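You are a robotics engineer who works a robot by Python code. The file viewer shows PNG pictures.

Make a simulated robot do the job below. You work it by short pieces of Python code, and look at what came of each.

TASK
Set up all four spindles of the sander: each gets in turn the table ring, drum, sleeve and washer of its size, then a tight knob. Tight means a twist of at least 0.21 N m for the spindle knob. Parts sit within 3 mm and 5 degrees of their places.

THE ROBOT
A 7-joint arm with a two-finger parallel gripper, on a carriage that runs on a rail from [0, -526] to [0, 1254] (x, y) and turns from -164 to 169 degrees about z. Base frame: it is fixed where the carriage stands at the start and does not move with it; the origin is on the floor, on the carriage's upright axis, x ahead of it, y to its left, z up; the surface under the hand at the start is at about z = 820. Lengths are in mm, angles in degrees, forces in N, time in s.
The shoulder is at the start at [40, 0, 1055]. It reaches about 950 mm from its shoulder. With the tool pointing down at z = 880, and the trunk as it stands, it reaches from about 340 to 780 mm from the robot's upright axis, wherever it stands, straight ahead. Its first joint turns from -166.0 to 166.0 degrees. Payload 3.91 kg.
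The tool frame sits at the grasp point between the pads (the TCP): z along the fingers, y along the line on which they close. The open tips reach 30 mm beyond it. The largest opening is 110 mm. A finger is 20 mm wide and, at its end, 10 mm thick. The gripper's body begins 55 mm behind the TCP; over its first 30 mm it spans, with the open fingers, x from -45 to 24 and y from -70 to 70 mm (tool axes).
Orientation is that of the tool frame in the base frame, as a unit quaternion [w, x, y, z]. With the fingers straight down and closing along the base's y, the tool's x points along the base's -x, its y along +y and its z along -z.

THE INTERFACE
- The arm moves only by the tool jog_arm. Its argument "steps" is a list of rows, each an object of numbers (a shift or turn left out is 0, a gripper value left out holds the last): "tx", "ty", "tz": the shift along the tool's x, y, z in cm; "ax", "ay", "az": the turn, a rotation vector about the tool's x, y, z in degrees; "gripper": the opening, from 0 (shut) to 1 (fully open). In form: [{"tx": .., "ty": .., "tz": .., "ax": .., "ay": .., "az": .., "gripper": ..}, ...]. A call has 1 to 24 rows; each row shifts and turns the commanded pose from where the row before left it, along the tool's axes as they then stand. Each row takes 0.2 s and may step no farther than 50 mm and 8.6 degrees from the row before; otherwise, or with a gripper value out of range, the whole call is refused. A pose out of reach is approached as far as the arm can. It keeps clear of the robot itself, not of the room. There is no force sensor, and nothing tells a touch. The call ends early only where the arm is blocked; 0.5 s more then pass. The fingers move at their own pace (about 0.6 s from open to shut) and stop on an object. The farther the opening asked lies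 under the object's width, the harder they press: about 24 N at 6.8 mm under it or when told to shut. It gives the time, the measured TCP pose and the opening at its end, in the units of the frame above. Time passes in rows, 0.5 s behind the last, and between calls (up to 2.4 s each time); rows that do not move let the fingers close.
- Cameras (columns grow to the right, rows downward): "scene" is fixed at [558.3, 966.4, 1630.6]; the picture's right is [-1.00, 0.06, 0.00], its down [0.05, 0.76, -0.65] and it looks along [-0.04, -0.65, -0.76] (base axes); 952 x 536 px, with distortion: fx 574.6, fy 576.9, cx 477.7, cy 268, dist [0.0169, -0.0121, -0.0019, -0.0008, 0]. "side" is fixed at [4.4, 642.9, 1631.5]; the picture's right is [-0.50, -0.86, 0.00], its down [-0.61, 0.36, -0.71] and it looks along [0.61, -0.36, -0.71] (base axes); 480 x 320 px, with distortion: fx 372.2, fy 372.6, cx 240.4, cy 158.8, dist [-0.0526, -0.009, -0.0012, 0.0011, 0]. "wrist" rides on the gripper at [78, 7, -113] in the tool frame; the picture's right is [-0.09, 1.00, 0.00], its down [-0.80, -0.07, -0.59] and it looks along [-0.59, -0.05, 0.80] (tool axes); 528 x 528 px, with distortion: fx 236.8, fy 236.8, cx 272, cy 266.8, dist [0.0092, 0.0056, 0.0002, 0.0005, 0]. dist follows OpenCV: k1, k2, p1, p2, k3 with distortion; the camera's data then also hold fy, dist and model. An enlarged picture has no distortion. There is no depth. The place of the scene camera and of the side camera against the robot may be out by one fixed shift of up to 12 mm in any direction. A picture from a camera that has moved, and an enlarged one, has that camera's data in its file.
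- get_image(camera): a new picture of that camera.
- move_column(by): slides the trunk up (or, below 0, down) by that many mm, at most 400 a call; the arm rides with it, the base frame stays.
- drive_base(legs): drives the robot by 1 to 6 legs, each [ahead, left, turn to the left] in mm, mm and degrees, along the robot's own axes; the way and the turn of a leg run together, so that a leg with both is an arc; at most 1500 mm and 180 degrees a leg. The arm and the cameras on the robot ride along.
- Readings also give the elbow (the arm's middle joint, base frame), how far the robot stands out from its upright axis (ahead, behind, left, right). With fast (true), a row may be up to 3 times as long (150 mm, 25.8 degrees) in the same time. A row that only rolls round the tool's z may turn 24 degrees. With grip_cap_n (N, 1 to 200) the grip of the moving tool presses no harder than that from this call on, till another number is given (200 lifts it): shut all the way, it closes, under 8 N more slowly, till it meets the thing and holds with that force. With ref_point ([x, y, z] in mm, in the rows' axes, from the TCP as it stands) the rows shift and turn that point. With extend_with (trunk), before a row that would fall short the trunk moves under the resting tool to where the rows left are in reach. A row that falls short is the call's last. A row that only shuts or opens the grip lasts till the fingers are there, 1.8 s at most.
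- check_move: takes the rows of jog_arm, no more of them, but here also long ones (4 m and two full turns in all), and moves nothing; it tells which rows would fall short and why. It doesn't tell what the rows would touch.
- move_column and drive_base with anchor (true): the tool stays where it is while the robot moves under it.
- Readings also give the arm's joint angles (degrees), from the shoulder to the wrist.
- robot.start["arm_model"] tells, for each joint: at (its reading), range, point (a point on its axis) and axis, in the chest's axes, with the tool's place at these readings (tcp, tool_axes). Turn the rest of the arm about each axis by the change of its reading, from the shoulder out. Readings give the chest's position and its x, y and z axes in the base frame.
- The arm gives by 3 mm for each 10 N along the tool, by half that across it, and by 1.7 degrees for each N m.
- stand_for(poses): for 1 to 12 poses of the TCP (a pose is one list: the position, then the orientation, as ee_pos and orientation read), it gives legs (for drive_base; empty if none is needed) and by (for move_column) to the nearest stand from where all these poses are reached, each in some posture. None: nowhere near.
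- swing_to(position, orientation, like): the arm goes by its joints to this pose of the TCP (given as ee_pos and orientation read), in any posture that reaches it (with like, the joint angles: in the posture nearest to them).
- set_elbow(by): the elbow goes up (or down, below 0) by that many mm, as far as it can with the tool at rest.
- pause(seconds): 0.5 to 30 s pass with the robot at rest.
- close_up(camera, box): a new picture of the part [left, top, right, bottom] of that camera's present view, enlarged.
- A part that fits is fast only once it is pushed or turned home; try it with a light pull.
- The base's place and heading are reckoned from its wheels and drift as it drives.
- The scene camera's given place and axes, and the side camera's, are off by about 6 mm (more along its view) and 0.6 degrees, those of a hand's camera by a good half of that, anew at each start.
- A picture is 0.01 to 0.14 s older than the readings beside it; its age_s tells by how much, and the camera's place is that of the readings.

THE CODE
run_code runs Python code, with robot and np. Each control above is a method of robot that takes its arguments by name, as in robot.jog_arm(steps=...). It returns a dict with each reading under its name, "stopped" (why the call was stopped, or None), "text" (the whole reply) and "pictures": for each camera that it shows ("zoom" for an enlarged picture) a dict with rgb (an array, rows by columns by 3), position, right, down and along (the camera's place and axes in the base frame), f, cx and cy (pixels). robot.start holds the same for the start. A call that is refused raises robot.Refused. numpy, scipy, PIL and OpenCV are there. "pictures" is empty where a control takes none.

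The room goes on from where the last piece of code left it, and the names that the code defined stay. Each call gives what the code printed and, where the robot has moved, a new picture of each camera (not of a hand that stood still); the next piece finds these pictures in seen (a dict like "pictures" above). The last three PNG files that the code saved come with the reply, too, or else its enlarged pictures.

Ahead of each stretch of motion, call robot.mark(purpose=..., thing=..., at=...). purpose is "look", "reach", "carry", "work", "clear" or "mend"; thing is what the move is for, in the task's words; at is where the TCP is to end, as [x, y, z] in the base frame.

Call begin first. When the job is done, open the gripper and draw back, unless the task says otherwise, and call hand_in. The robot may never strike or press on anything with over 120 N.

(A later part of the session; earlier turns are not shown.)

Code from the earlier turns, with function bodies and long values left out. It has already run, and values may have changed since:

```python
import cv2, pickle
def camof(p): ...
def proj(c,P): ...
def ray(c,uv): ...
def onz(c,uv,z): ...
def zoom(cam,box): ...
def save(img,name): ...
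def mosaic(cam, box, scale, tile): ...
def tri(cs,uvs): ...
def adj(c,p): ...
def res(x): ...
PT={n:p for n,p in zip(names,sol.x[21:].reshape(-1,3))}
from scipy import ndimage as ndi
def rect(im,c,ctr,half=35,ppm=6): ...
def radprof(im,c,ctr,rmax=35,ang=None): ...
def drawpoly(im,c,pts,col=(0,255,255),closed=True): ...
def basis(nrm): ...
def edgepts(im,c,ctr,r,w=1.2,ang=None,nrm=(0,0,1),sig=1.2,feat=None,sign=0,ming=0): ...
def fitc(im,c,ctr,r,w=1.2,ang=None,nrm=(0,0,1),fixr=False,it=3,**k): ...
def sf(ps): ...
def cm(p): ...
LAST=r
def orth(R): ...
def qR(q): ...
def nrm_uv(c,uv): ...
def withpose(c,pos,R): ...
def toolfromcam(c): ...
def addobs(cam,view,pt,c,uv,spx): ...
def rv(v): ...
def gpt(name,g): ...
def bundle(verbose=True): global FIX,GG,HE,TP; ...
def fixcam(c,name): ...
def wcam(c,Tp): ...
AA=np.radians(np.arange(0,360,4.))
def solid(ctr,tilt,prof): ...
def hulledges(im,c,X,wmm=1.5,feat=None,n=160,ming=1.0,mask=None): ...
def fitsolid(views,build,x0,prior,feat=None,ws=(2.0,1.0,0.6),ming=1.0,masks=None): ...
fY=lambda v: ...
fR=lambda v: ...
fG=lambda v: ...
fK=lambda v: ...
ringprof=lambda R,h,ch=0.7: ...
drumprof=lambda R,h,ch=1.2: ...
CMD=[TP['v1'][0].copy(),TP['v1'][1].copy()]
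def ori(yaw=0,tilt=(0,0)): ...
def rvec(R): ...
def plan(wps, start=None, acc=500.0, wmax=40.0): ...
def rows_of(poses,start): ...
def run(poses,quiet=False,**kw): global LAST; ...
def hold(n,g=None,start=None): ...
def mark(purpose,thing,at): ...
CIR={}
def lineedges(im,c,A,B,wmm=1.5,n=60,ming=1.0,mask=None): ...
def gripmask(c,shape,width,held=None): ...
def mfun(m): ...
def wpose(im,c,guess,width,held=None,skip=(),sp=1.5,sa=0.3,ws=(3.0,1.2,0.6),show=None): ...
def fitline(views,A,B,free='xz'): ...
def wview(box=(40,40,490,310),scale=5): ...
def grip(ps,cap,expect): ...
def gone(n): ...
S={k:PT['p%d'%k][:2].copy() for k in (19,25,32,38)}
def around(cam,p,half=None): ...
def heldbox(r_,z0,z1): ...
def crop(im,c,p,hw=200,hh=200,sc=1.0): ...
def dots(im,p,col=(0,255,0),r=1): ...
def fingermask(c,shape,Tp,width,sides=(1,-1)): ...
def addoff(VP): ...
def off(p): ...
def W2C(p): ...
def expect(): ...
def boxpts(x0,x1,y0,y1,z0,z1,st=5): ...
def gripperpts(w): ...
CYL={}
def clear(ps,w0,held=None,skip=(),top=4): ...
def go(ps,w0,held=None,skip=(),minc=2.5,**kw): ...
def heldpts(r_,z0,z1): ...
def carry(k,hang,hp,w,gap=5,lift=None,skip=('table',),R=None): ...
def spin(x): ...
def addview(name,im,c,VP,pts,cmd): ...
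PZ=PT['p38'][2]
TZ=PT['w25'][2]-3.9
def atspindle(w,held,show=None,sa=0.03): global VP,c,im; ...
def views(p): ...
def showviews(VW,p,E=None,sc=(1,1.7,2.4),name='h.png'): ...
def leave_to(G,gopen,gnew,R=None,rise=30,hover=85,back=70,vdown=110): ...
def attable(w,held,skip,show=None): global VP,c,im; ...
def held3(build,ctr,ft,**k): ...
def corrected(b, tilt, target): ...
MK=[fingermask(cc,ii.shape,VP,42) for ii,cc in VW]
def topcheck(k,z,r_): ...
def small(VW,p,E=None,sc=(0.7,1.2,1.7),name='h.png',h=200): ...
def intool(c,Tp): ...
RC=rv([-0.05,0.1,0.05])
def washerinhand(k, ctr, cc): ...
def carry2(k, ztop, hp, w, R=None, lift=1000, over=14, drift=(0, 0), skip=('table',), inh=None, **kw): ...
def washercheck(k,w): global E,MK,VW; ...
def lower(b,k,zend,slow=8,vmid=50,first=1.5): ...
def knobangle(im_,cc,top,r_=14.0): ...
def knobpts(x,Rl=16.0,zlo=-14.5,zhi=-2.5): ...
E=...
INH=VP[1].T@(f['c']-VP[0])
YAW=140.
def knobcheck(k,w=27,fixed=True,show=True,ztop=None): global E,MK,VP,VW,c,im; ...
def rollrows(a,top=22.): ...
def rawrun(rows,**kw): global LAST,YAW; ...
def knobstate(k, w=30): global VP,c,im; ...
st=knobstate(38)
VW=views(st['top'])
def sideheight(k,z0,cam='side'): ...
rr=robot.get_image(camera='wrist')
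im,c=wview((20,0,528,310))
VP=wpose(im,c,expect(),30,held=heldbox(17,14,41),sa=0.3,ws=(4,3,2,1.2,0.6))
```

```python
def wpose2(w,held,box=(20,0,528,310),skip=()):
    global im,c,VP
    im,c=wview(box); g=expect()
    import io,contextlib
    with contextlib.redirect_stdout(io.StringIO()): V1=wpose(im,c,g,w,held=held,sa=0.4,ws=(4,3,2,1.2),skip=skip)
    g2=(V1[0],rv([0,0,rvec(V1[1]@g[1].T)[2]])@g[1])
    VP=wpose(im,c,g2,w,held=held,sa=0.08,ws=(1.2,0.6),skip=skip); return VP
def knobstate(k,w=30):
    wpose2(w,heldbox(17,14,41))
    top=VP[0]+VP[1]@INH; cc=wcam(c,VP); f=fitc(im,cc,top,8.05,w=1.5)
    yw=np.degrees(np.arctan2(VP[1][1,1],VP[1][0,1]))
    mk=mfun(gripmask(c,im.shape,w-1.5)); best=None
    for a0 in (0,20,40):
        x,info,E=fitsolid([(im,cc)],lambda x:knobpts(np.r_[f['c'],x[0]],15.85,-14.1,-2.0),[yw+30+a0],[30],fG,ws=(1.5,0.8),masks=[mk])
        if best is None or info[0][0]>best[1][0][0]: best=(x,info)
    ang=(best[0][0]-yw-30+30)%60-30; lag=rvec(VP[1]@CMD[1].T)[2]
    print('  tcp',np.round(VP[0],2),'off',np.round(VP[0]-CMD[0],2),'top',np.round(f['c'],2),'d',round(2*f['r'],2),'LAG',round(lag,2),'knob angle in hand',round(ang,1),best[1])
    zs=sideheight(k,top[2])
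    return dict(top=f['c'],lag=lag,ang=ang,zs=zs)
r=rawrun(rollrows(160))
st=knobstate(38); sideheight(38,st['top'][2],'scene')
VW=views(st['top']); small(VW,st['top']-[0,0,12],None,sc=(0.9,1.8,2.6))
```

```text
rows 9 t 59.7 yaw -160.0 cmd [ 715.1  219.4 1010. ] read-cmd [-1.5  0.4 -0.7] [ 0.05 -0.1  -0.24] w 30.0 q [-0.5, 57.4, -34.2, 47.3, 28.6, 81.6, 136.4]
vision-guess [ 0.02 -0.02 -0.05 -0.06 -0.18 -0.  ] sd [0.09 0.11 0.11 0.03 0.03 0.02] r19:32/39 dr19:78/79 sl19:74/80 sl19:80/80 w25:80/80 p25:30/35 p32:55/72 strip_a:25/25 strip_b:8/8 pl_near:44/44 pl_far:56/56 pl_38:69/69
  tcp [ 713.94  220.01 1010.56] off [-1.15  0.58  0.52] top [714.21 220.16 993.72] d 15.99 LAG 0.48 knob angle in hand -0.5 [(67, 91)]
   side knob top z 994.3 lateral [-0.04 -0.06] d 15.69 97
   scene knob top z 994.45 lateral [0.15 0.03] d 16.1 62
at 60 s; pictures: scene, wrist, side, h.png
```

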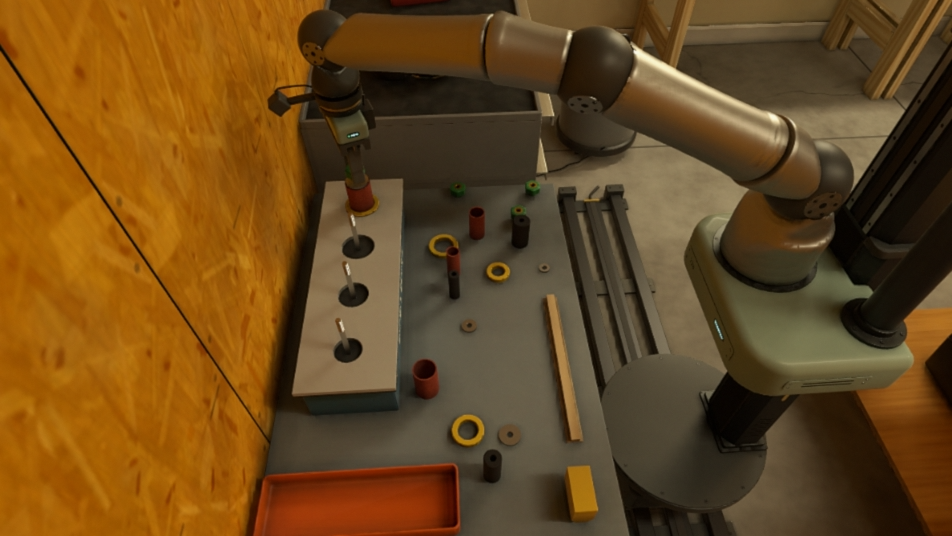

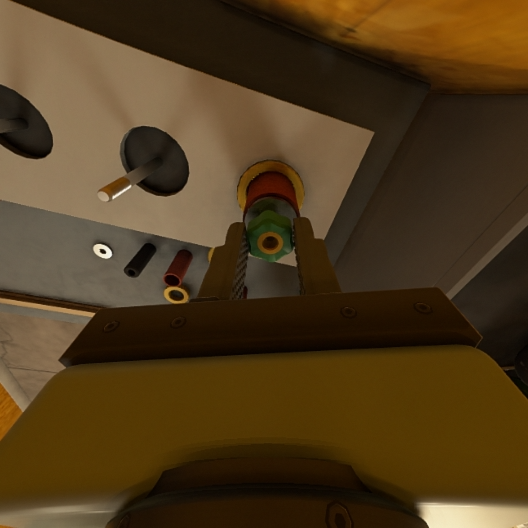

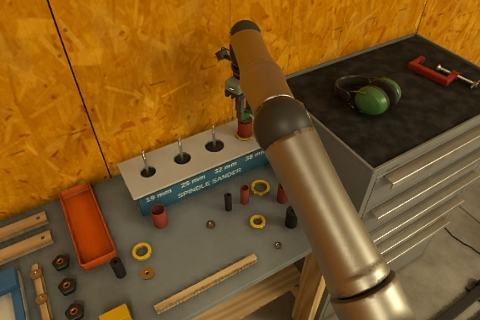

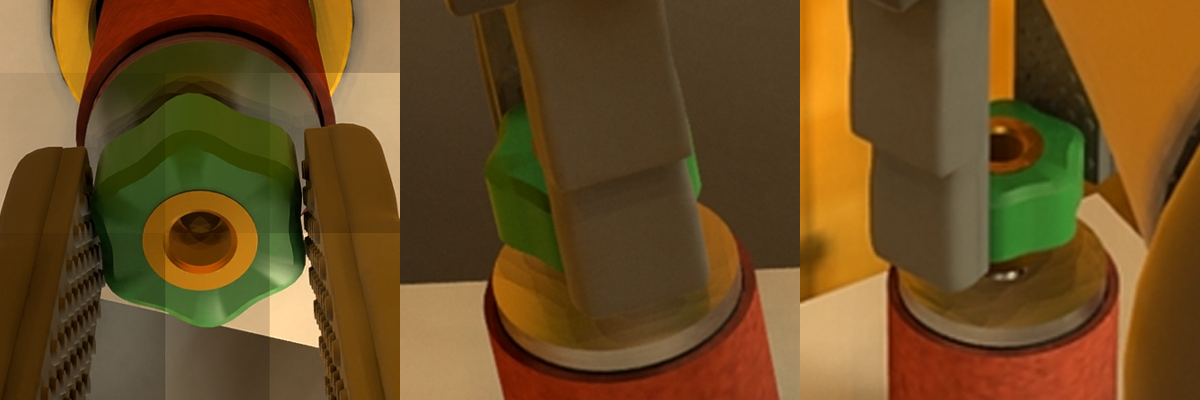

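```python
def rollrows(a,top=23.,dz=0.0):
    s=np.sign(a); A=abs(a)
    if A<=16: w=[A/2]*2 if A>8 else [A]
    elif A<=48: n=int(np.ceil((A-16)/16)); w=[8]+[(A-16)/n]*n+[8]
    else:
        rest=A-48; n=int(np.ceil(rest/top)); w=[8,16]+[rest/n]*n+[16,8]
        if rest/n<16: w=[8]+[(A-16)/(n+2)]*(n+2)+[8]
    rows=[dict(az=float(s*x)) for x in w]
    if dz: rows[0]['tz']=dz/20; rows[-1]['tz']=rows[-1].get('tz',0)+dz/20
    return rows
PITCH=1.3
def regrip(back=300):
    return rawrun([dict(gripper=42/110)]+rollrows(-back)+[dict(),dict(gripper=0)])
def stroke(a=300): return rawrun(rollrows(a,dz=PITCH*a/360))
for i in range(2):
    regrip(); stroke(); st=knobstate(38)
VW=views(st['top']); small(VW,st['top']-[0,0,12],None,sc=(0.9,1.8,2.6))
```

```text
rows 18 t 64.5 yaw 140.0 cmd [ 715.1  219.4 1010. ] read-cmd [-1.3  0.8 -1.2] [ 0.01 -0.21 -0.04] w 30.0 q [19.5, 54.9, 17.6, 47.3, -14.6, 79.4, -146.0]
rows 15 t 68.0 yaw -160.0 cmd [ 715.1  219.4 1009. ] read-cmd [ 0.2 -0.9 -0.6] [ 0.18 -0.19 -0.35] w 30.0 q [-0.9, 57.6, -35.5, 47.4, 29.9, 81.7, 135.8]
vision-guess [ 0.08  0.08 -0.01  0.01 -0.22 -0.  ] sd [0.09 0.11 0.12 0.04 0.03 0.02] r19:29/30 dr19:78/79 sl19:75/79 sl19:80/80 w25:80/80 p25:30/35 p32:60/73 strip_a:17/17 pl_near:45/45 pl_far:56/56 pl_38:70/70
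  tcp [ 714.1   220.09 1009.05] off [-0.99  0.66  0.09] top [713.97 220.16 992.21] d 16.06 LAG -0.2 knob angle in hand 4.6 [(68, 92)]
   side knob top z 993.17 lateral [0.02 0.03] d 15.77 97
rows 18 t 72.7 yaw 140.0 cmd [ 715.1  219.4 1009. ] read-cmd [ 0.3 -0.5 -1. ] [-0.06 -0.06 -0.04] w 30.1 q [19.8, 55.1, 18.4, 47.3, -15.4, 79.4, -145.8]
rows 15 t 76.1 yaw -160.0 cmd [ 715.1  219.4 1007.9] read-cmd [-0.3 -1.4 -0.7] [ 0.18 -0.19 -0.13] w 30.1 q [-0.5, 57.5, -34.2, 47.6, 28.7, 81.3, 136.0]
vision-guess [ 0.07  0.08  0.01  0.02 -0.17 -0.  ] sd [0.09 0.11 0.12 0.04 0.03 0.02] r19:30/32 dr19:77/77 sl19:73/79 sl19:80/80 w25:80/80 p25:29/33 p32:60/73 strip_a:18/18 pl_near:44/44 pl_far:56/56 pl_38:69/69
  tcp [ 714.12  220.11 1007.59] off [-0.96  0.69 -0.28] top [713.69 220.12 990.75] d 16.12 LAG 0.33 knob angle in hand -0.7 [(66, 92)]
   side knob top z 992.19 lateral [0.04 0.07] d 15.85 91
at 76 s; pictures: scene, wrist, side, h.png
```

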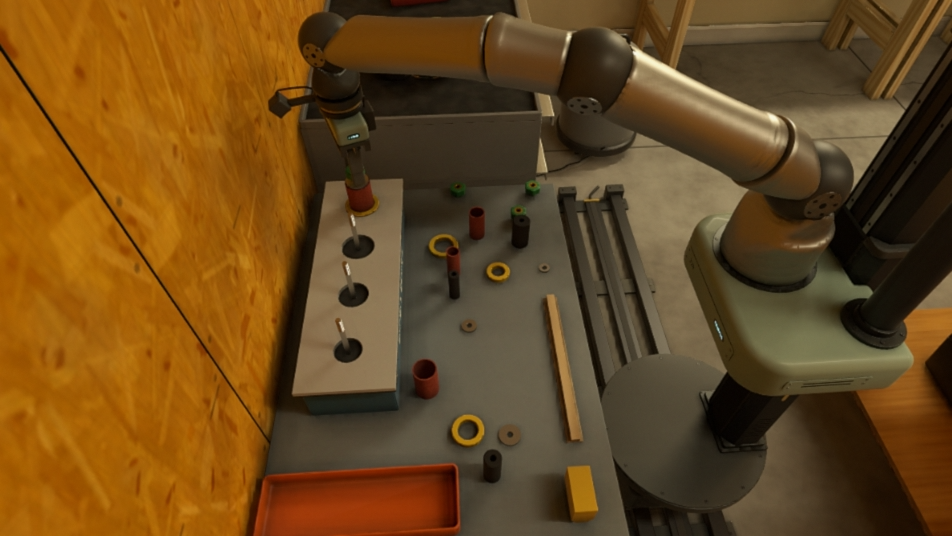

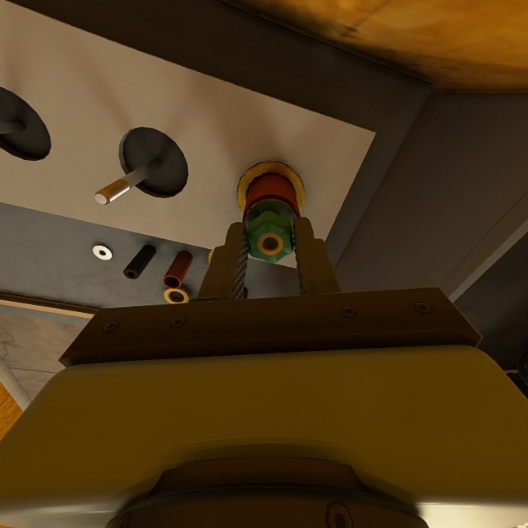

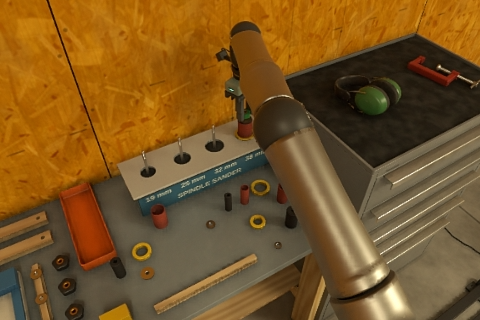

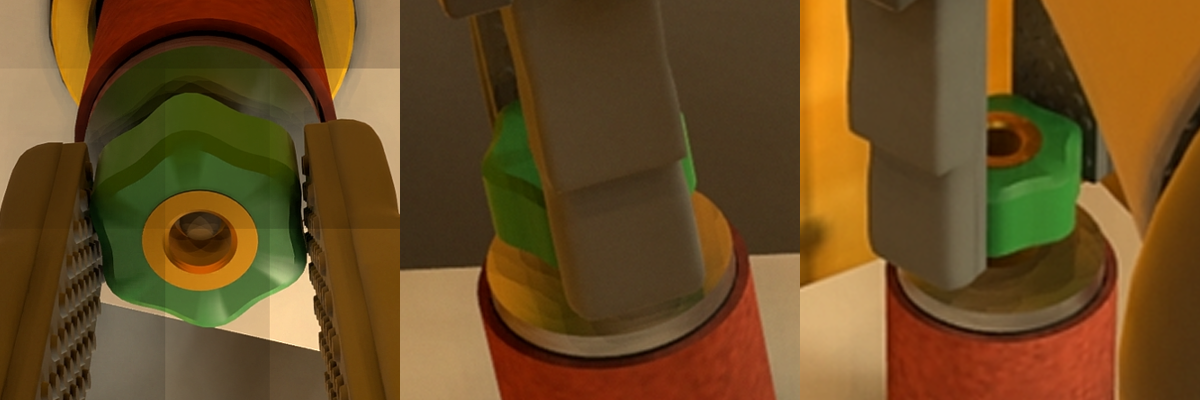

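```python
PITCH=1.25
def regrip(back=300,**kw):
    return rawrun([dict(gripper=42/110)]+rollrows(-back)+[dict(),dict(gripper=0)],**kw)
regrip(); stroke(); st=knobstate(38)
regrip(grip_cap_n=16); st=knobstate(38)
stroke(120); st=knobstate(38)
VW=views(st['top']); small(VW,st['top']-[0,0,12],None,sc=(0.9,1.8,2.6))
```

```text
rows 18 t 80.7 yaw 140.0 cmd [ 715.1  219.4 1007.9] read-cmd [ 0.8 -1.5 -0.5] [-0.17 -0.02  0.07] w 30.1 q [19.2, 55.1, 17.1, 47.3, -14.4, 79.2, -146.3]
rows 15 t 84.2 yaw -160.0 cmd [ 715.1  219.4 1006.8] read-cmd [ 0.2  1.  -0.7] [ 0.28 -0.06 -0.24] w 30.1 q [-0.8, 57.7, -35.2, 47.2, 29.6, 81.7, 135.9]
vision-guess [ 0.08  0.09  0.    0.04 -0.17 -0.  ] sd [0.1  0.11 0.12 0.04 0.03 0.02] r19:27/31 dr19:79/79 sl19:73/80 sl19:80/80 w25:80/80 p25:29/34 p32:58/74 strip_a:13/13 pl_near:45/45 pl_far:56/56 pl_38:69/69
  tcp [ 714.85  220.39 1006.6 ] off [-0.23  0.97 -0.23] top [713.7  220.14 989.76] d 16.11 LAG -0.1 knob angle in hand -2.9 [(51, 86)]
   side knob top z 991.13 lateral [0.11 0.19] d 15.99 91
rows 18 t 88.9 yaw 140.0 cmd [ 715.1  219.4 1006.8] read-cmd [-0.1  0.8 -0.7] [-0.02  0.05 -0.18] w 30.3 q [19.8, 55.3, 18.6, 47.1, -15.5, 79.6, -145.7]
vision-guess [ 0.03 -0.04 -0.03 -0.05  0.02  0.  ] sd [0.09 0.1  0.13 0.04 0.03 0.01] sl19:13/13 sl25:47/49 r32:21/24 sl25:9/9 p25:26/26 p32:38/39 kA:80/80 kB:80/80 pl_near:27/27 pl_far:78/78 pl_38:100/100
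  tcp [ 714.69  220.   1006.55] off [-0.39  0.57 -0.28] top [714.02 220.69 989.71] d 16.14 LAG -0.05 knob angle in hand -0.1 [(51, 83)]
   side knob top z 991.11 lateral [0.07 0.11] d 16.0 120
rows 8 t 90.9 yaw 20.0 cmd [ 715.1  219.4 1006.4] read-cmd [ 0.2 -0.  -1.9] [ 0.18 -0.19 -0.13] w 30.2 q [10.8, 54.3, -4.5, 47.6, 3.8, 78.2, -33.7]
vision-guess [ 0.    0.03  0.04  0.08 -0.07  0.  ] sd [0.11 0.12 0.14 0.04 0.04 0.02] dr19:58/59 sl19:42/43 r32:46/47 sl19:29/30 p19:24/25 p25:75/75 p32:74/76 pl_near:64/64 pl_far:15/15 pl_38:100/100
  tcp [ 714.52  220.13 1006.18] off [-0.56  0.71 -0.24] top [715.43 220.41 989.34] d 16.12 LAG 0.46 knob angle in hand -1.0 [(38, 85)]
   side knob top z 990.68 lateral [0.06 0.1 ] d 15.85 96
at 91 s; pictures: scene, wrist, side, h.png
```

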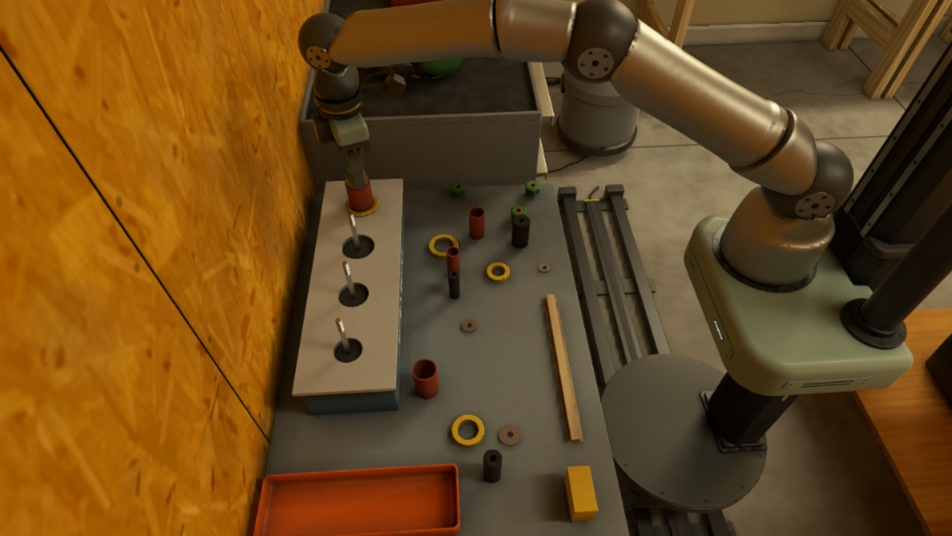

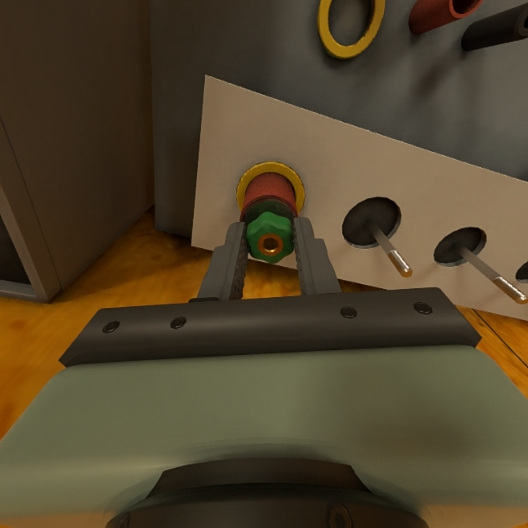

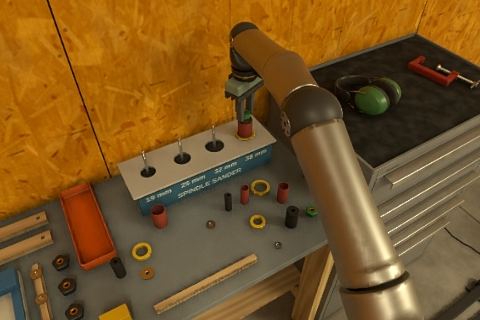

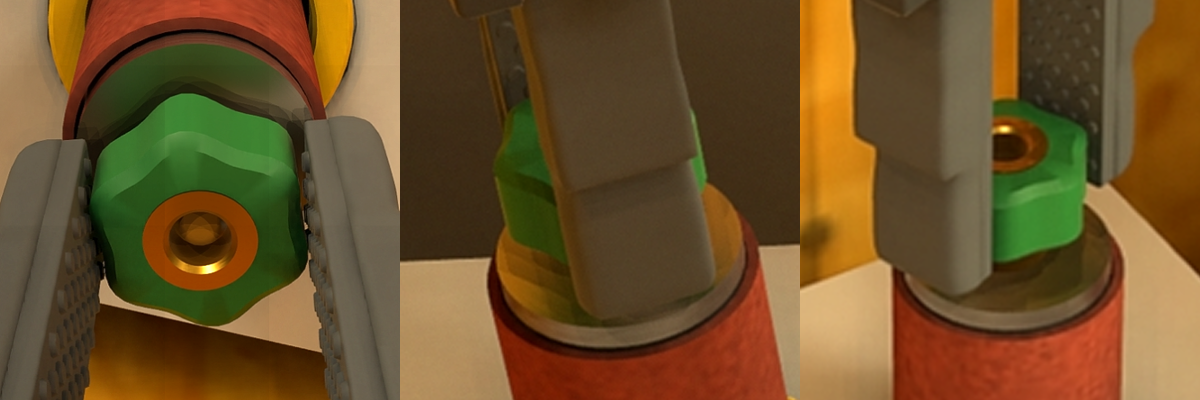

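```python
def knobang(k):
    # knob's lobe angle in the hand, from the six-fold part of the outline on its top side
    cc=wcam(c,VP); f=fitc(im,cc,VP[0]+VP[1]@INH,8.05,w=1.5); yw=np.degrees(np.arctan2(VP[1][1,1],VP[1][0,1]))
    v0=f['uv'][1]; mk0=mfun(gripmask(c,im.shape,27)); mk=lambda p:mk0(p)&(p[:,1]>v0+25); best=None
    for a0 in (0,15,30,45):
        x,info,E=fitsolid([(im,cc)],lambda x:knobpts(np.r_[f['c'],x[0]],15.85,-14.1,-2.0),[yw+30+a0],[30],None,ws=(1.2,0.7),masks=[mk])
        if best is None or info[0][0]>best[1][0][0]: best=(x,info)
    a=(best[0][0]-yw)%60-30; print('   lobe angle in hand',round(a,1),best[1]); return a
STRIP=[]
def snap(): STRIP.append(crop(im,wcam(c,VP),VP[0]+VP[1]@INH,150,150,0.75)*1.5)
def kstate(k,w=30):
    wpose2(w,heldbox(17,14,41)); lag=rvec(VP[1]@CMD[1].T)[2]; print('  off',np.round(VP[0]-CMD[0],2),'LAG',round(lag,2)); a=knobang(k); z=sideheight(k,KZ[0]); snap()
    if z is not None and abs(z-KZ[0])<2.5: KZ[0]=z
    return dict(lag=lag,ang=a,z=z)
KZ=[990.7]
a0=knobang(38); snap()
for i in range(4):
    stroke(40); st=kstate(38)
    if abs(st['ang']-a0)>4 or st['lag']>1.2: break
save(np.hstack(STRIP),'h.png')
```

```text
lobe angle in hand 5.4 [(27, 33)]
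rows 4 t 92.0 yaw -20.0 cmd [ 715.1  219.4 1006.3] read-cmd [ 0.2  0.1 -1.9] [ 0.14 -0.23 -0.33] w 30.2 q [8.0, 54.5, -11.3, 47.7, 9.5, 78.4, 4.2]
vision-guess [ 0.14 -0.02 -0.06  0.09 -0.15  0.  ] sd [0.12 0.15 0.11 0.05 0.05 0.02] r32:27/32 p25:29/29 p32:74/77 kA:67/67 pl_near:45/45 pl_far:48/48 pl_38:61/61
  off [-0.69  0.75 -0.29] LAG 0.41
   lobe angle in hand 9.1 [(29, 41)]
   side knob top z 990.57 lateral [0.06 0.09] d 15.9 120
rows 4 t 93.1 yaw -60.0 cmd [ 715.1  219.4 1006.1] read-cmd [ 0.2  0.2 -1.9] [-0.06 -0.3  -0.21] w 30.2 q [5.3, 55.0, -18.1, 47.9, 15.0, 78.7, 41.6]
vision-guess [ 0.15 -0.02 -0.11  0.03 -0.2  -0.  ] sd [0.13 0.14 0.13 0.04 0.04 0.02] sl25:60/61 r32:75/78 sl25:52/52 p32:65/75 kA:80/80 pl_near:37/37 pl_far:43/43 pl_38:40/40
  off [-0.61  0.78 -0.29] LAG 0.35
   lobe angle in hand -0.2 [(28, 36)]
   side knob top z 990.39 lateral [0.06 0.1 ] d 15.98 118
at 93 s; pictures: scene, wrist, side, h.png
```

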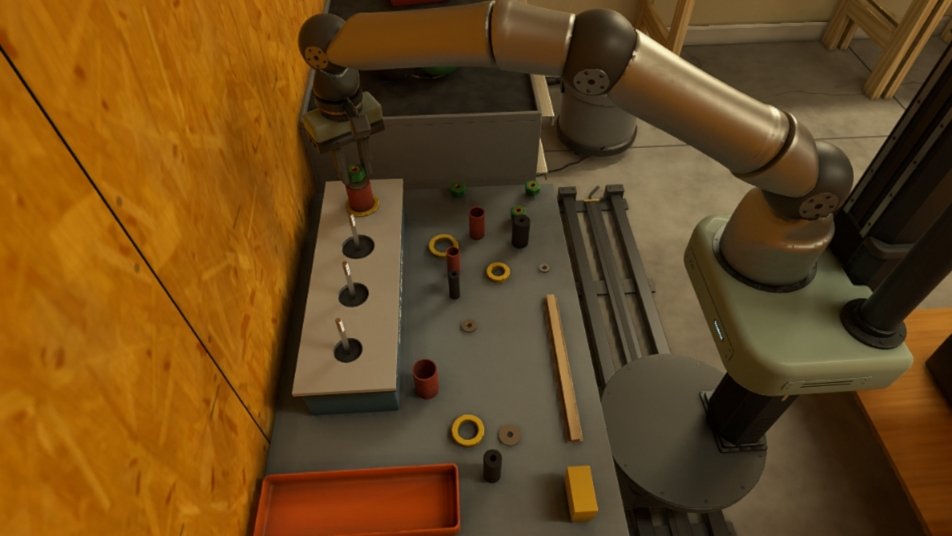

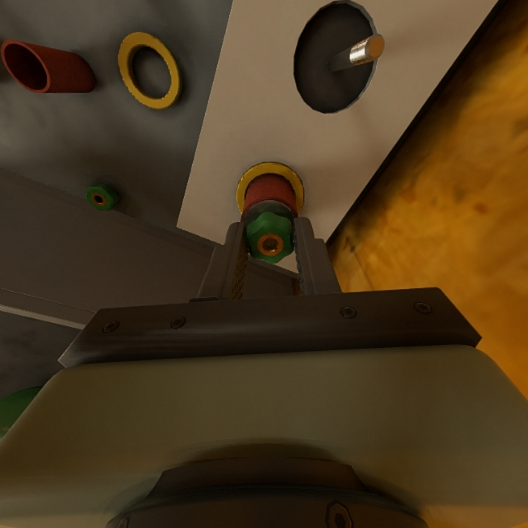

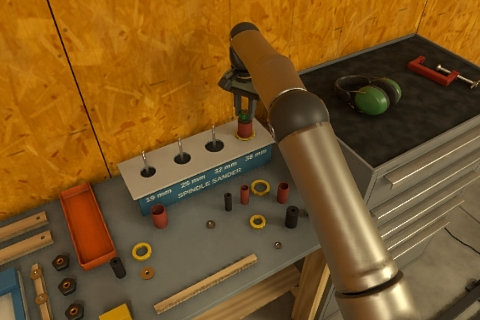

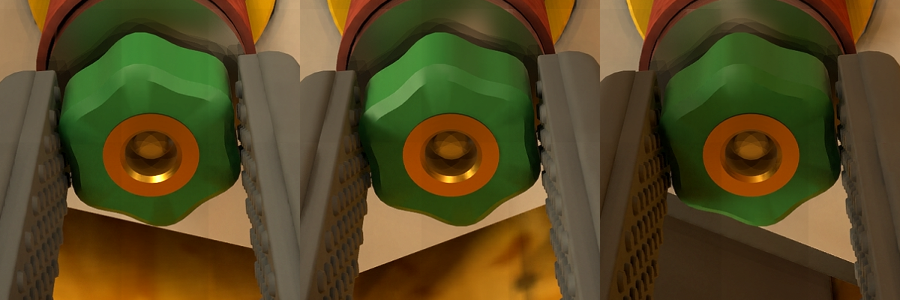

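```python
def knobang(k):
    cc=wcam(c,VP); f=fitc(im,cc,VP[0]+VP[1]@INH,8.05,w=1.5); ctr=f['c']
    ex=VP[1][:,0]; ey=-VP[1][:,1]   # ex toward the camera; ey makes angles run anticlockwise seen from above
    imf=cv2.GaussianBlur(im.astype(np.float32),(0,0),1.2); out=[]
    for a0,z in ((0,-14.1),(180,-2.0)):
        th=np.radians(a0+np.arange(-52,52.1,1.)); rs=np.arange(12.3,17.6,0.05)
        P=ctr+[0,0,z]+(np.outer(np.cos(th),ex)+np.outer(np.sin(th),ey))[:,None,:]*rs[None,:,None]
        uv=proj(cc,P.reshape(-1,3)).reshape(len(th),len(rs),2).astype(np.float32); v=cv2.remap(imf,uv[...,0],uv[...,1],cv2.INTER_LINEAR)
        g=np.linalg.norm(ndi.gaussian_filter1d(np.log(v+8),2,axis=1,order=1),axis=2); g/=g.max(1,keepdims=True)+1e-3
        best=(0,)
        for ph in np.arange(-30,30,0.5):
            cs=np.cos(6*(th-np.radians(ph)))
            for R_ in np.arange(14.0,15.6,0.1):
                for A in (0.9,1.1):
                    sc=g[np.arange(len(th)),np.round((R_+A*cs-rs[0])/0.05).astype(int)].mean()
                    if sc>best[0]: best=(sc,ph,R_,A)
        out.append(best)
    print('   lobe angle in hand',[np.round(o,2).tolist() for o in out]); return max(out)[1] if abs(out[0][1]-out[1][1])>5 else (out[0][1]+out[1][1])/2
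STRIP=[]; a0=knobang(38); snap()
for i in range(2):
    stroke(40); st=kstate(38)
    if abs(st['ang']-a0)>4 or st['lag']>1.2: break
save(np.hstack(STRIP),'h.png')
```

```text
lobe angle in hand [[0.96, 4.5, 15.2, 0.9], [0.83, 4.0, 15.0, 0.9]]
rows 4 t 94.2 yaw -100.0 cmd [ 715.1  219.4 1006. ] read-cmd [ 0.3  0.3 -1.9] [ 0.12 -0.19 -0.19] w 30.2 q [2.8, 55.9, -24.7, 47.8, 20.6, 79.5, 79.2]
vision-guess [ 0.06  0.02 -0.08  0.04 -0.2   0.  ] sd [0.09 0.11 0.12 0.03 0.03 0.02] r19:49/52 dr19:49/49 sl19:75/80 sl25:73/80 r32:68/77 dr32:45/50 sl19:80/80 sl25:80/80 p32:57/60 kA:78/78 kB:22/22 kD:68/68 pl_near:41/41 pl_far:39/39 pl_38:19/19
  off [-0.42  0.87 -0.23] LAG 0.55
   lobe angle in hand [[0.91, 4.5, 15.2, 0.9], [0.88, 4.5, 15.1, 0.9]]
   side knob top z 990.36 lateral [0.09 0.16] d 15.74 78
rows 4 t 95.3 yaw -140.0 cmd [ 715.1  219.4 1005.9] read-cmd [-0.8 -1.6 -1.5] [0.   0.37 0.08] w 29.9 q [0.7, 57.1, -31.0, 47.4, 25.8, 81.0, 117.0]
vision-guess [-0.03 -0.06  0.   -0.1   0.12  0.  ] sd [0.07 0.1  0.1  0.03 0.02 0.02] r19:62/65 dr19:75/75 sl19:75/78 sl25:30/32 r32:36/40 dr32:14/17 sl19:80/80 w19:76/77 sl25:22/22 w25:80/80 p25:13/13 p32:64/78 strip_a:24/24 strip_b:23/23 pl_near:43/43 pl_far:38/38 pl_38:65/65
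  off [-2.   -0.42  0.11] LAG 0.48
   lobe angle in hand [[0.97, 20.5, 15.2, 0.9], [0.98, 20.5, 15.0, 0.9]]
   side knob top z 990.39 lateral [0.02 0.04] d 15.77 50
at 95 s; pictures: scene, wrist, side, h.png
```

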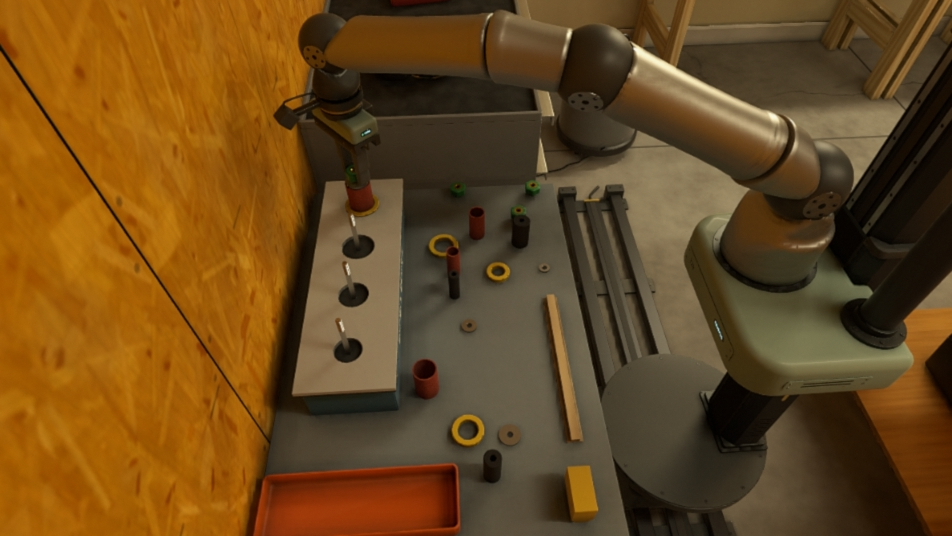

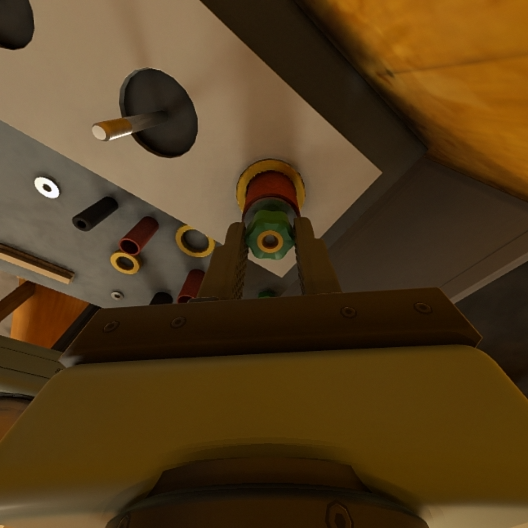

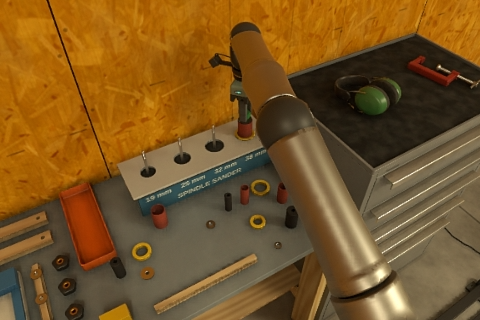

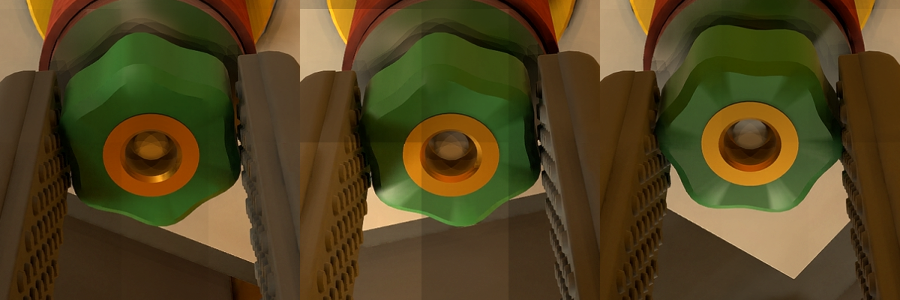

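```python
regrip(140.5,grip_cap_n=200); STRIP=[]; st0=kstate(38)
for i in range(2):
    rawrun(rollrows(12)); st=kstate(38)
save(np.hstack(STRIP),'h.png')
```

```text
rows 12 t 98.7 yaw 0.5 cmd [ 715.1  219.4 1005.9] read-cmd [-1.6 -0.5 -1.8] [0.05 0.13 0.02] w 29.9 q [10.3, 54.3, -5.7, 47.6, 4.7, 78.4, -14.7]
vision-guess [-0.18  0.08  0.03  0.02  0.05  0.  ] sd [0.13 0.16 0.14 0.06 0.07 0.03] r32:12/29 p25:56/56 p32:75/75 pl_near:57/57 pl_far:49/49 pl_38:85/85
  off [-1.28  0.82 -0.37] LAG 0.01
   lobe angle in hand [[0.82, 0.5, 14.0, 0.9], [0.41, -10.5, 15.5, 0.9]]
   side knob top z 990.23 lateral [0.06 0.1 ] d 15.91 111
rows 2 t 99.6 yaw -11.5 cmd [ 715.1  219.4 1005.9] read-cmd [-1.2 -0.3 -3.1] [0.06 0.01 0.43] w 29.5 q [8.6, 54.6, -9.9, 47.3, 8.2, 78.7, -4.6]
vision-guess [-0.06  0.12  0.06  0.03  0.02 -0.01] sd [0.12 0.15 0.11 0.06 0.05 0.02] r32:14/28 p25:38/38 p32:72/74 kA:25/25 pl_near:56/57 pl_far:46/46 pl_38:69/69
  off [-0.79  0.89 -0.24] LAG 0.44
   lobe angle in hand [[0.96, 11.5, 15.3, 0.9], [0.97, 12.0, 15.0, 0.9]]
   side knob top z 990.21 lateral [0.07 0.11] d 15.91 120
rows 2 t 100.4 yaw -23.5 cmd [ 715.1  219.4 1005.9] read-cmd [-1.4 -0.3 -3.1] [0.21 0.1  0.96] w 29.5 q [7.9, 54.7, -11.7, 47.3, 9.9, 78.9, 6.1]
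vision-guess [-0.06  0.19  0.05  0.11 -0.05 -0.01] sd [0.12 0.15 0.1  0.05 0.05 0.02] r32:19/34 p25:27/28 p32:71/77 kA:80/80 pl_near:44/44 pl_far:48/48 pl_38:58/58
  off [-1.08  1.11 -0.15] LAG 1.51
   lobe angle in hand [[0.94, 14.5, 15.3, 0.9], [0.99, 14.5, 15.0, 0.9]]
   side knob top z 990.22 lateral [0.06 0.1 ] d 15.89 120
at 100 s; pictures: scene, wrist, side, h.png
```

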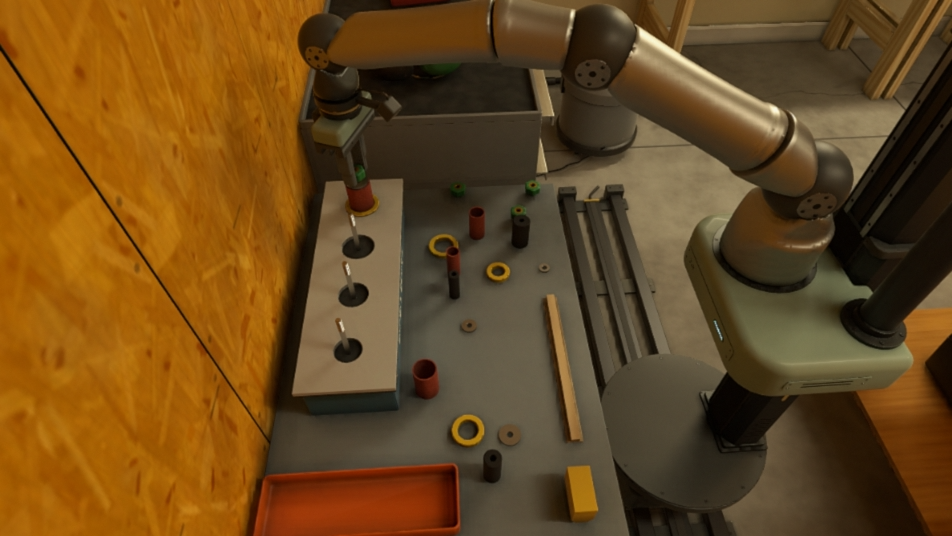

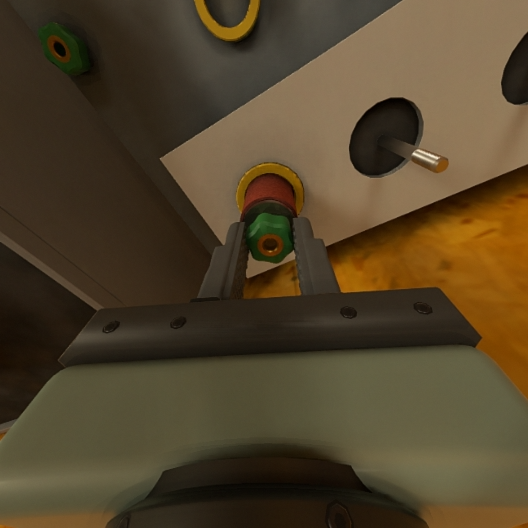

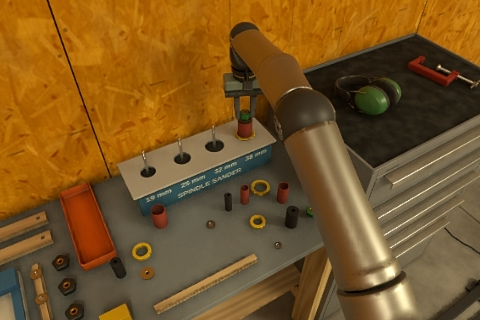

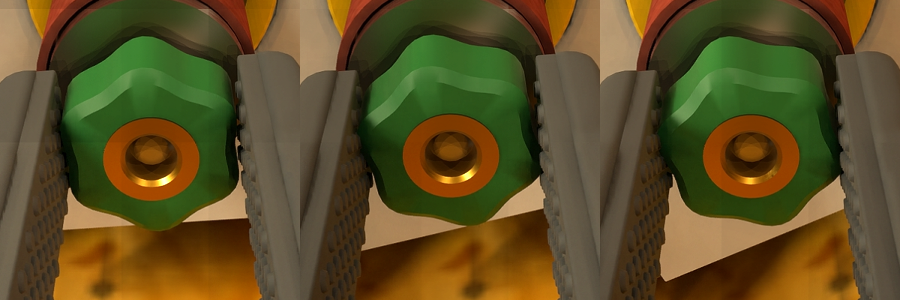

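```python
CYL['D38']=(*S[38],21.1,967.3); CYL['K38']=(*S[38],16,990.3)
mark('clear','spindle knob',CMD[0]+[0,0,30])
r=rawrun([dict(gripper=44/110)]); STRIP=[]; st=kstate(38,44)
def ringreach(k,yaw,gopen=None,rise=32,skip=()):
    R=RC@ori(yaw); G=W2C(np.r_[PT['r%db'%k][:2],TZ+4.3+30]); p0=CMD[0].copy(); g=k+22+13
    ps=plan([dict(p=p0+[0,0,rise],v=120,r=20),dict(p=p0+[-70,0,rise+10],r=40),dict(p=G+[0,0,120],g=g,R=R,r=45),dict(p=G+[0,0,15],v=150,r=5),dict(p=G,v=60)])
    assert clear(ps,44,skip=('table',)+skip)>2.5
    mark('reach','%d mm table ring'%k,G); run(ps); attable(g,None,())
    d=np.r_[PT['r%db'%k][:2],TZ+34.3]-VP[0]; print('to go',np.round(d,2)); return d
d=ringreach(32,-20)
save(np.hstack(STRIP),'h.png')
```

```text
rows 1 t 101.1 yaw -23.5 cmd [ 715.1  219.4 1005.9] read-cmd [-0.4 -1.9 -1. ] [ 0.21  0.1  -0.09] w 44.4 q [7.9, 54.8, -11.9, 47.2, 10.1, 78.9, 7.0]
vision-guess [-0.06  0.21  0.05  0.12 -0.06 -0.02] sd [0.11 0.15 0.1  0.05 0.05 0.02] r32:18/34 p25:25/26 p32:67/76 kA:80/80 pl_near:42/43 pl_far:47/47 pl_38:66/66
  off [-1.12 -0.42  0.  ] LAG 0.05
   lobe angle in hand [[0.97, 16.0, 15.2, 0.9], [0.99, 15.5, 15.0, 0.9]]
   side knob top z 990.24 lateral [0.06 0.11] d 15.9 120
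clear: [('K38', 5.4), ('r32', 6.5), ('D38', 11.2), ('sl19', 14.7)]
rows 12 t 104.0 cmd [575.8 250.5 854.7] read-cmd [-0.9  0.2 -1.7] [-0.04  0.03 -0.33] w 67.2 q [5.4, 43.1, -9.6, 97.0, 9.9, 40.7, 0.8]
vision-guess [-0.67 -0.72  0.05  0.01 -0.02 -0.15] sd [0.05 0.05 0.08 0.03 0.04 0.03] dr19:20/28 sl19:80/80 sl25:80/80 r32:68/75 sl19:79/79 sl25:67/80 kA:57/73
tcp [574.49 250.64 854.71] off [-1.33  0.09 -0.03  0.08 -0.06 -0.17]
to go [ 0.67  0.72 -0.04]
at 104 s; pictures: scene, wrist, side, h.png
```

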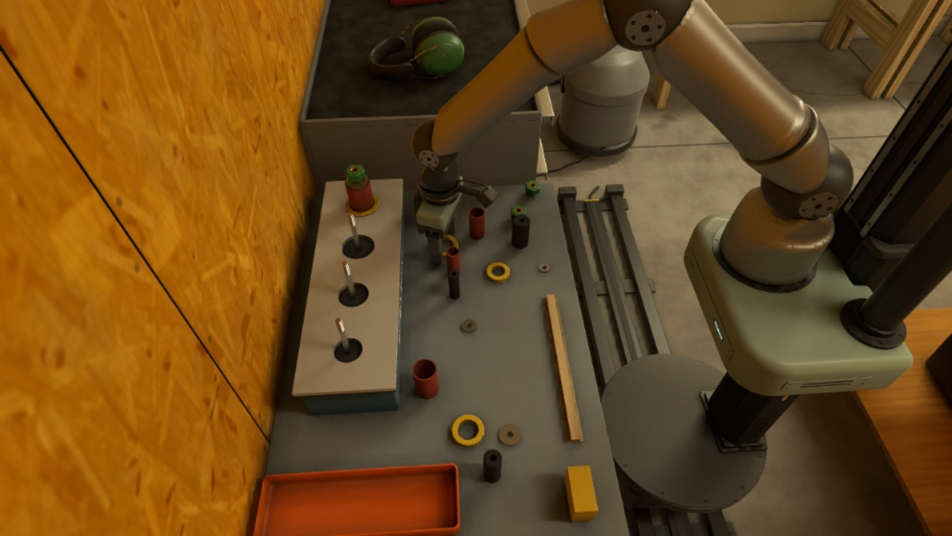

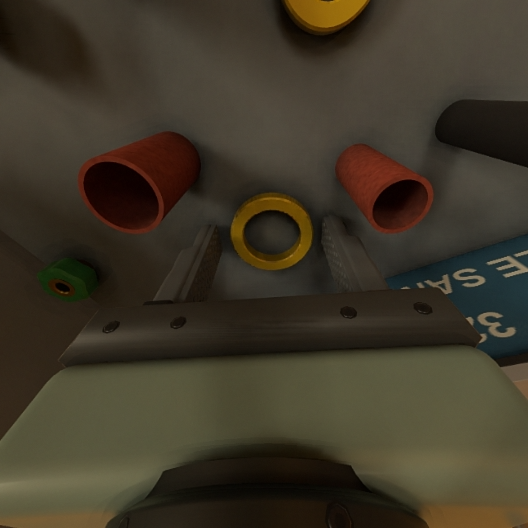

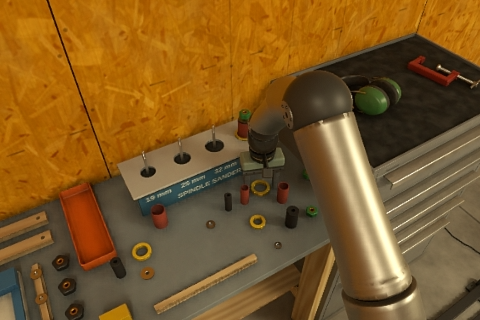

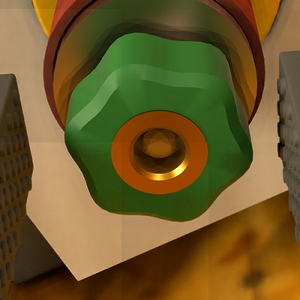

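```python
CIR['K38']=(np.r_[S[38]+[0.05,0.08],990.22],8.0)
def ringcarry(k,d):
    global INH,VW,MK,E
    w=k+21.7
    grip(plan([dict(p=CMD[0]+d*[1,0.5,1],v=15)]),12,w)
    n='r%d'%k; attable(w-1.5,heldbox(w/2+1,23,36),(n,))
    xb=PT[n+'b']; mk=mfun(gripmask(c,im.shape,w-2))
    x,info,E=fitsolid([(im,wcam(c,VP))],lambda x:solid(x[:3],(0,0),ringprof(xb[3],xb[4],0.8)),xb[:3],[3,3,0.1],fY,ws=(2,1),masks=[mk])
    x,info,E=fitsolid([(im,wcam(c,VP))],lambda x:solid(x[:3],(0,0),ringprof(xb[3],xb[4],0.8)),x,[3,3,0.1],None,ws=(0.7,0.5),masks=[mk])
    INH=VP[1].T@(x-VP[0]); print('ring bottom in tool',np.round(INH,2),info); gone(n); CYL.pop(n)
    mark('carry','%d mm table ring'%k,[*S[k],PZ+30.8])
    p0=CMD[0].copy(); R=RC@ori(0); tgt=W2C(np.r_[S[k],PZ+5]-R@INH); dd=np.r_[tgt[:2]-p0[:2],0]; L=np.linalg.norm(dd); dd/=L
    ps=plan([dict(p=p0+[0,0,18],v=100,r=10),dict(p=[*p0[:2],1000],v=200,r=60),dict(p=np.r_[(tgt-dd*min(80,L*0.5))[:2],1046],R=R,r=40),dict(p=[*tgt[:2],1044],r=18),dict(p=tgt+[0,0,20],v=160,r=5),dict(p=tgt,v=70)])
    hp=[(rr*np.cos(a),rr*np.sin(a),z) for a in AA[::4] for rr in (w/2,w/2-8) for z in (24.5,34.5)]
    go(ps,w,hp,skip=('table',))
    wpose2(w-1.5,heldbox(w/2+1,23,36),box=(40,0,528,310),skip=('p%d'%k,)); addoff(VP)
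    ctr=VP[0]+VP[1]@INH; print('expected',np.round(ctr,2)); VW=views(ctr); MK=[fingermask(cc,ii.shape,VP,w-1.5) for ii,cc in VW]
    x,E=held3(lambda x:solid(x[:3],x[3:5],ringprof(xb[3],xb[4],0.8)),ctr,None,ws=(1.0,0.7,0.5)); print(S[k]); small(VW,ctr+[0,0,4],E,sc=(0.7,1.4,2.0)); return x
x=ringcarry(32,d)
```

```text
rows 3 t 105.2 cmd [576.5 250.9 854.7] read-cmd [ 0.1 -0.5 -1.9] [-0.06 -0.08 -0.09] w 52.1 q [5.4, 43.2, -9.5, 96.8, 9.8, 40.8, 0.6]
vision-guess [ 0.19  0.13 -0.42 -0.04 -0.02  0.1 ] sd [0.04 0.05 0.07 0.03 0.04 0.03] dr19:28/28 sl19:80/80 sl25:80/80 sl19:79/80 sl25:79/80 kA:69/80
tcp [575.63 251.44 854.23] off [-0.85  0.53 -0.46  0.03 -0.07 -0.01]
ring bottom in tool [ 0.61 -0.02 33.28] [(116, 117)]
clear: [('sander', 3.7), ('s32', 12.8), ('sl19', 16.7), ('sl25', 25.4)]
rows 14 t 108.4 cmd [715.6 319.1 948.6] read-cmd [-1.4 -2.1 -1.8] [-0.29  0.24 -0.39] w 52.1 q [1.7, 53.9, -5.4, 57.7, 4.4, 68.8, -5.9]
vision-guess [-0.04 -0.13 -0.55 -0.01  0.01  0.  ] sd [0.07 0.2  0.31 0.08 0.08 0.04] p25:73/74 pl_near:60/60 pl_far:2/12
expected [713.97 318.72 914.29]
wrist [713.94 318.73 914.35  -0.02   0.01] [(113, 115)]
fixed [713.89 318.74 914.77  -0.28   0.03] [(82, 87), (92, 94)]
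all [713.8  318.72 914.74  -0.35   0.32] [(115, 116), (74, 87), (92, 94)]
[714.43252863 320.10247986]
at 108 s; pictures: scene, wrist, side, h.png
```

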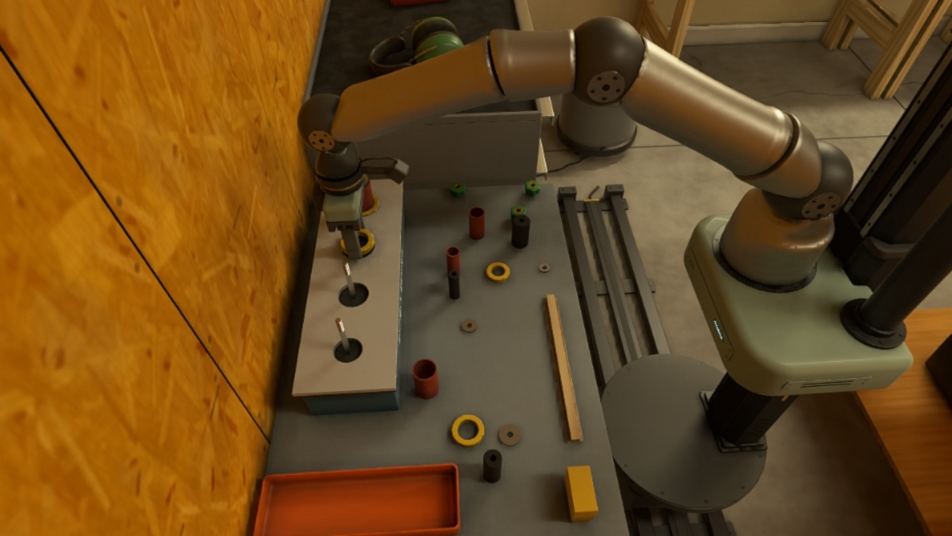

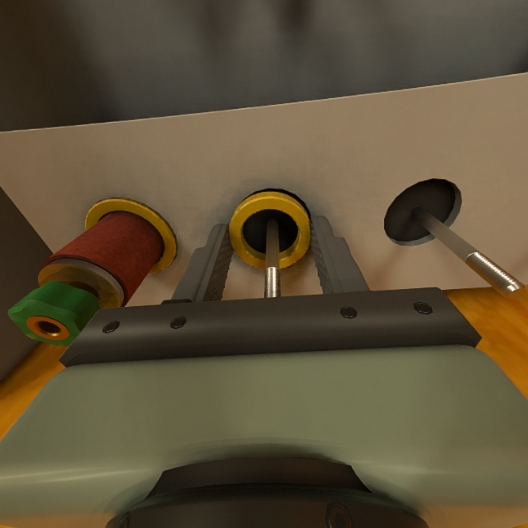

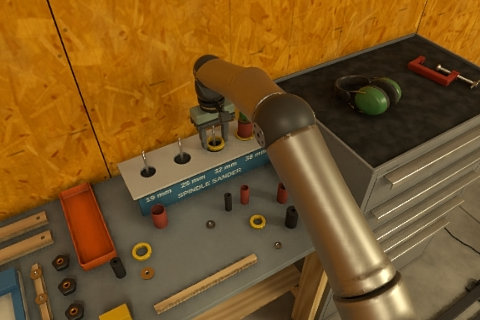

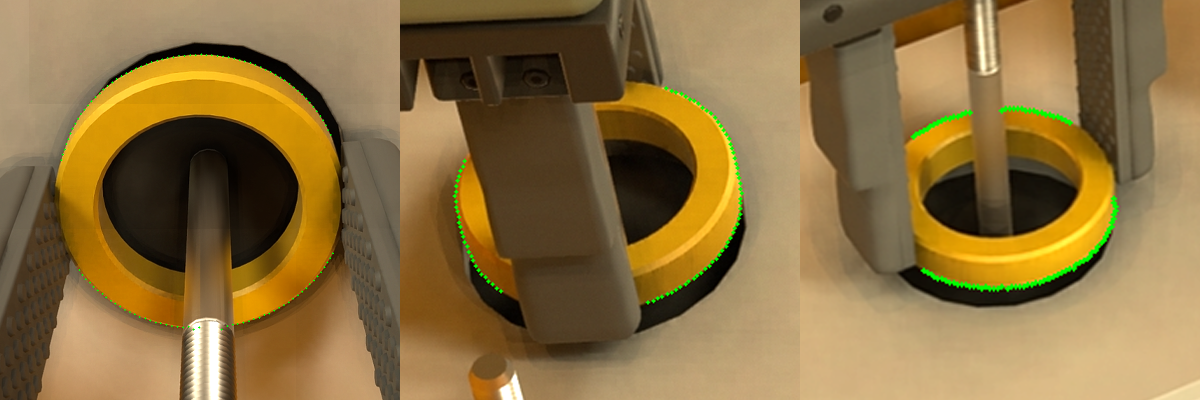

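```python
def ringset(k,b):
    global VW,MK,E
    w=k+21.7; xb=PT['r%db'%k]
    lower(b,k,PZ+0.4-(INH[2]-30),slow=2,first=2.2)
    wpose2(w-1.5,heldbox(w/2+1,23,36),box=(40,0,528,310),skip=('p%d'%k,))
    ctr=VP[0]+VP[1]@INH; VW=views(ctr); MK=[fingermask(cc,ii.shape,VP,w-1.5) for ii,cc in VW]
    out=[]
    for ii,cc in VW:
        f=fitc(ii,cc,ctr+[0,0,9.6],k/2+3+0.5,w=0.9); out.append((np.round(f['c'][:2]-S[k],2).tolist(),round(2*f['r'],2),f['inl']))
    print('ring bottom',np.round(ctr,2),'top rim',out); small(VW,ctr+[0,0,4],None,sc=(0.7,1.4,2.0)); return ctr
ctr=ringset(32,[713.9,318.73,914.6])
```

```text
correct [0.53 1.37 0.  ] drop 7.36
rows 3 t 109.4 cmd [716.1 320.5 941.3] read-cmd [-1.5 -1.9 -1. ] [-0.29  0.13 -0.39] w 52.1 q [1.5, 54.3, -5.4, 58.0, 4.5, 68.1, -5.7]
vision-guess [-0.02 -0.08 -0.33 -0.03  0.01  0.01] sd [0.07 0.18 0.17 0.06 0.08 0.04] p25:74/74 pl_near:57/57 pl_far:1/9 pl_38:6/11
ring bottom [714.3  320.03 907.95] top rim [([-0.69, -0.05], np.float64(37.94), 92), ([0.02, -0.64], np.float64(39.4), 93), ([-0.32, 0.01], np.float64(37.83), 108)]
at 109 s; pictures: scene, wrist, side, h.png
```

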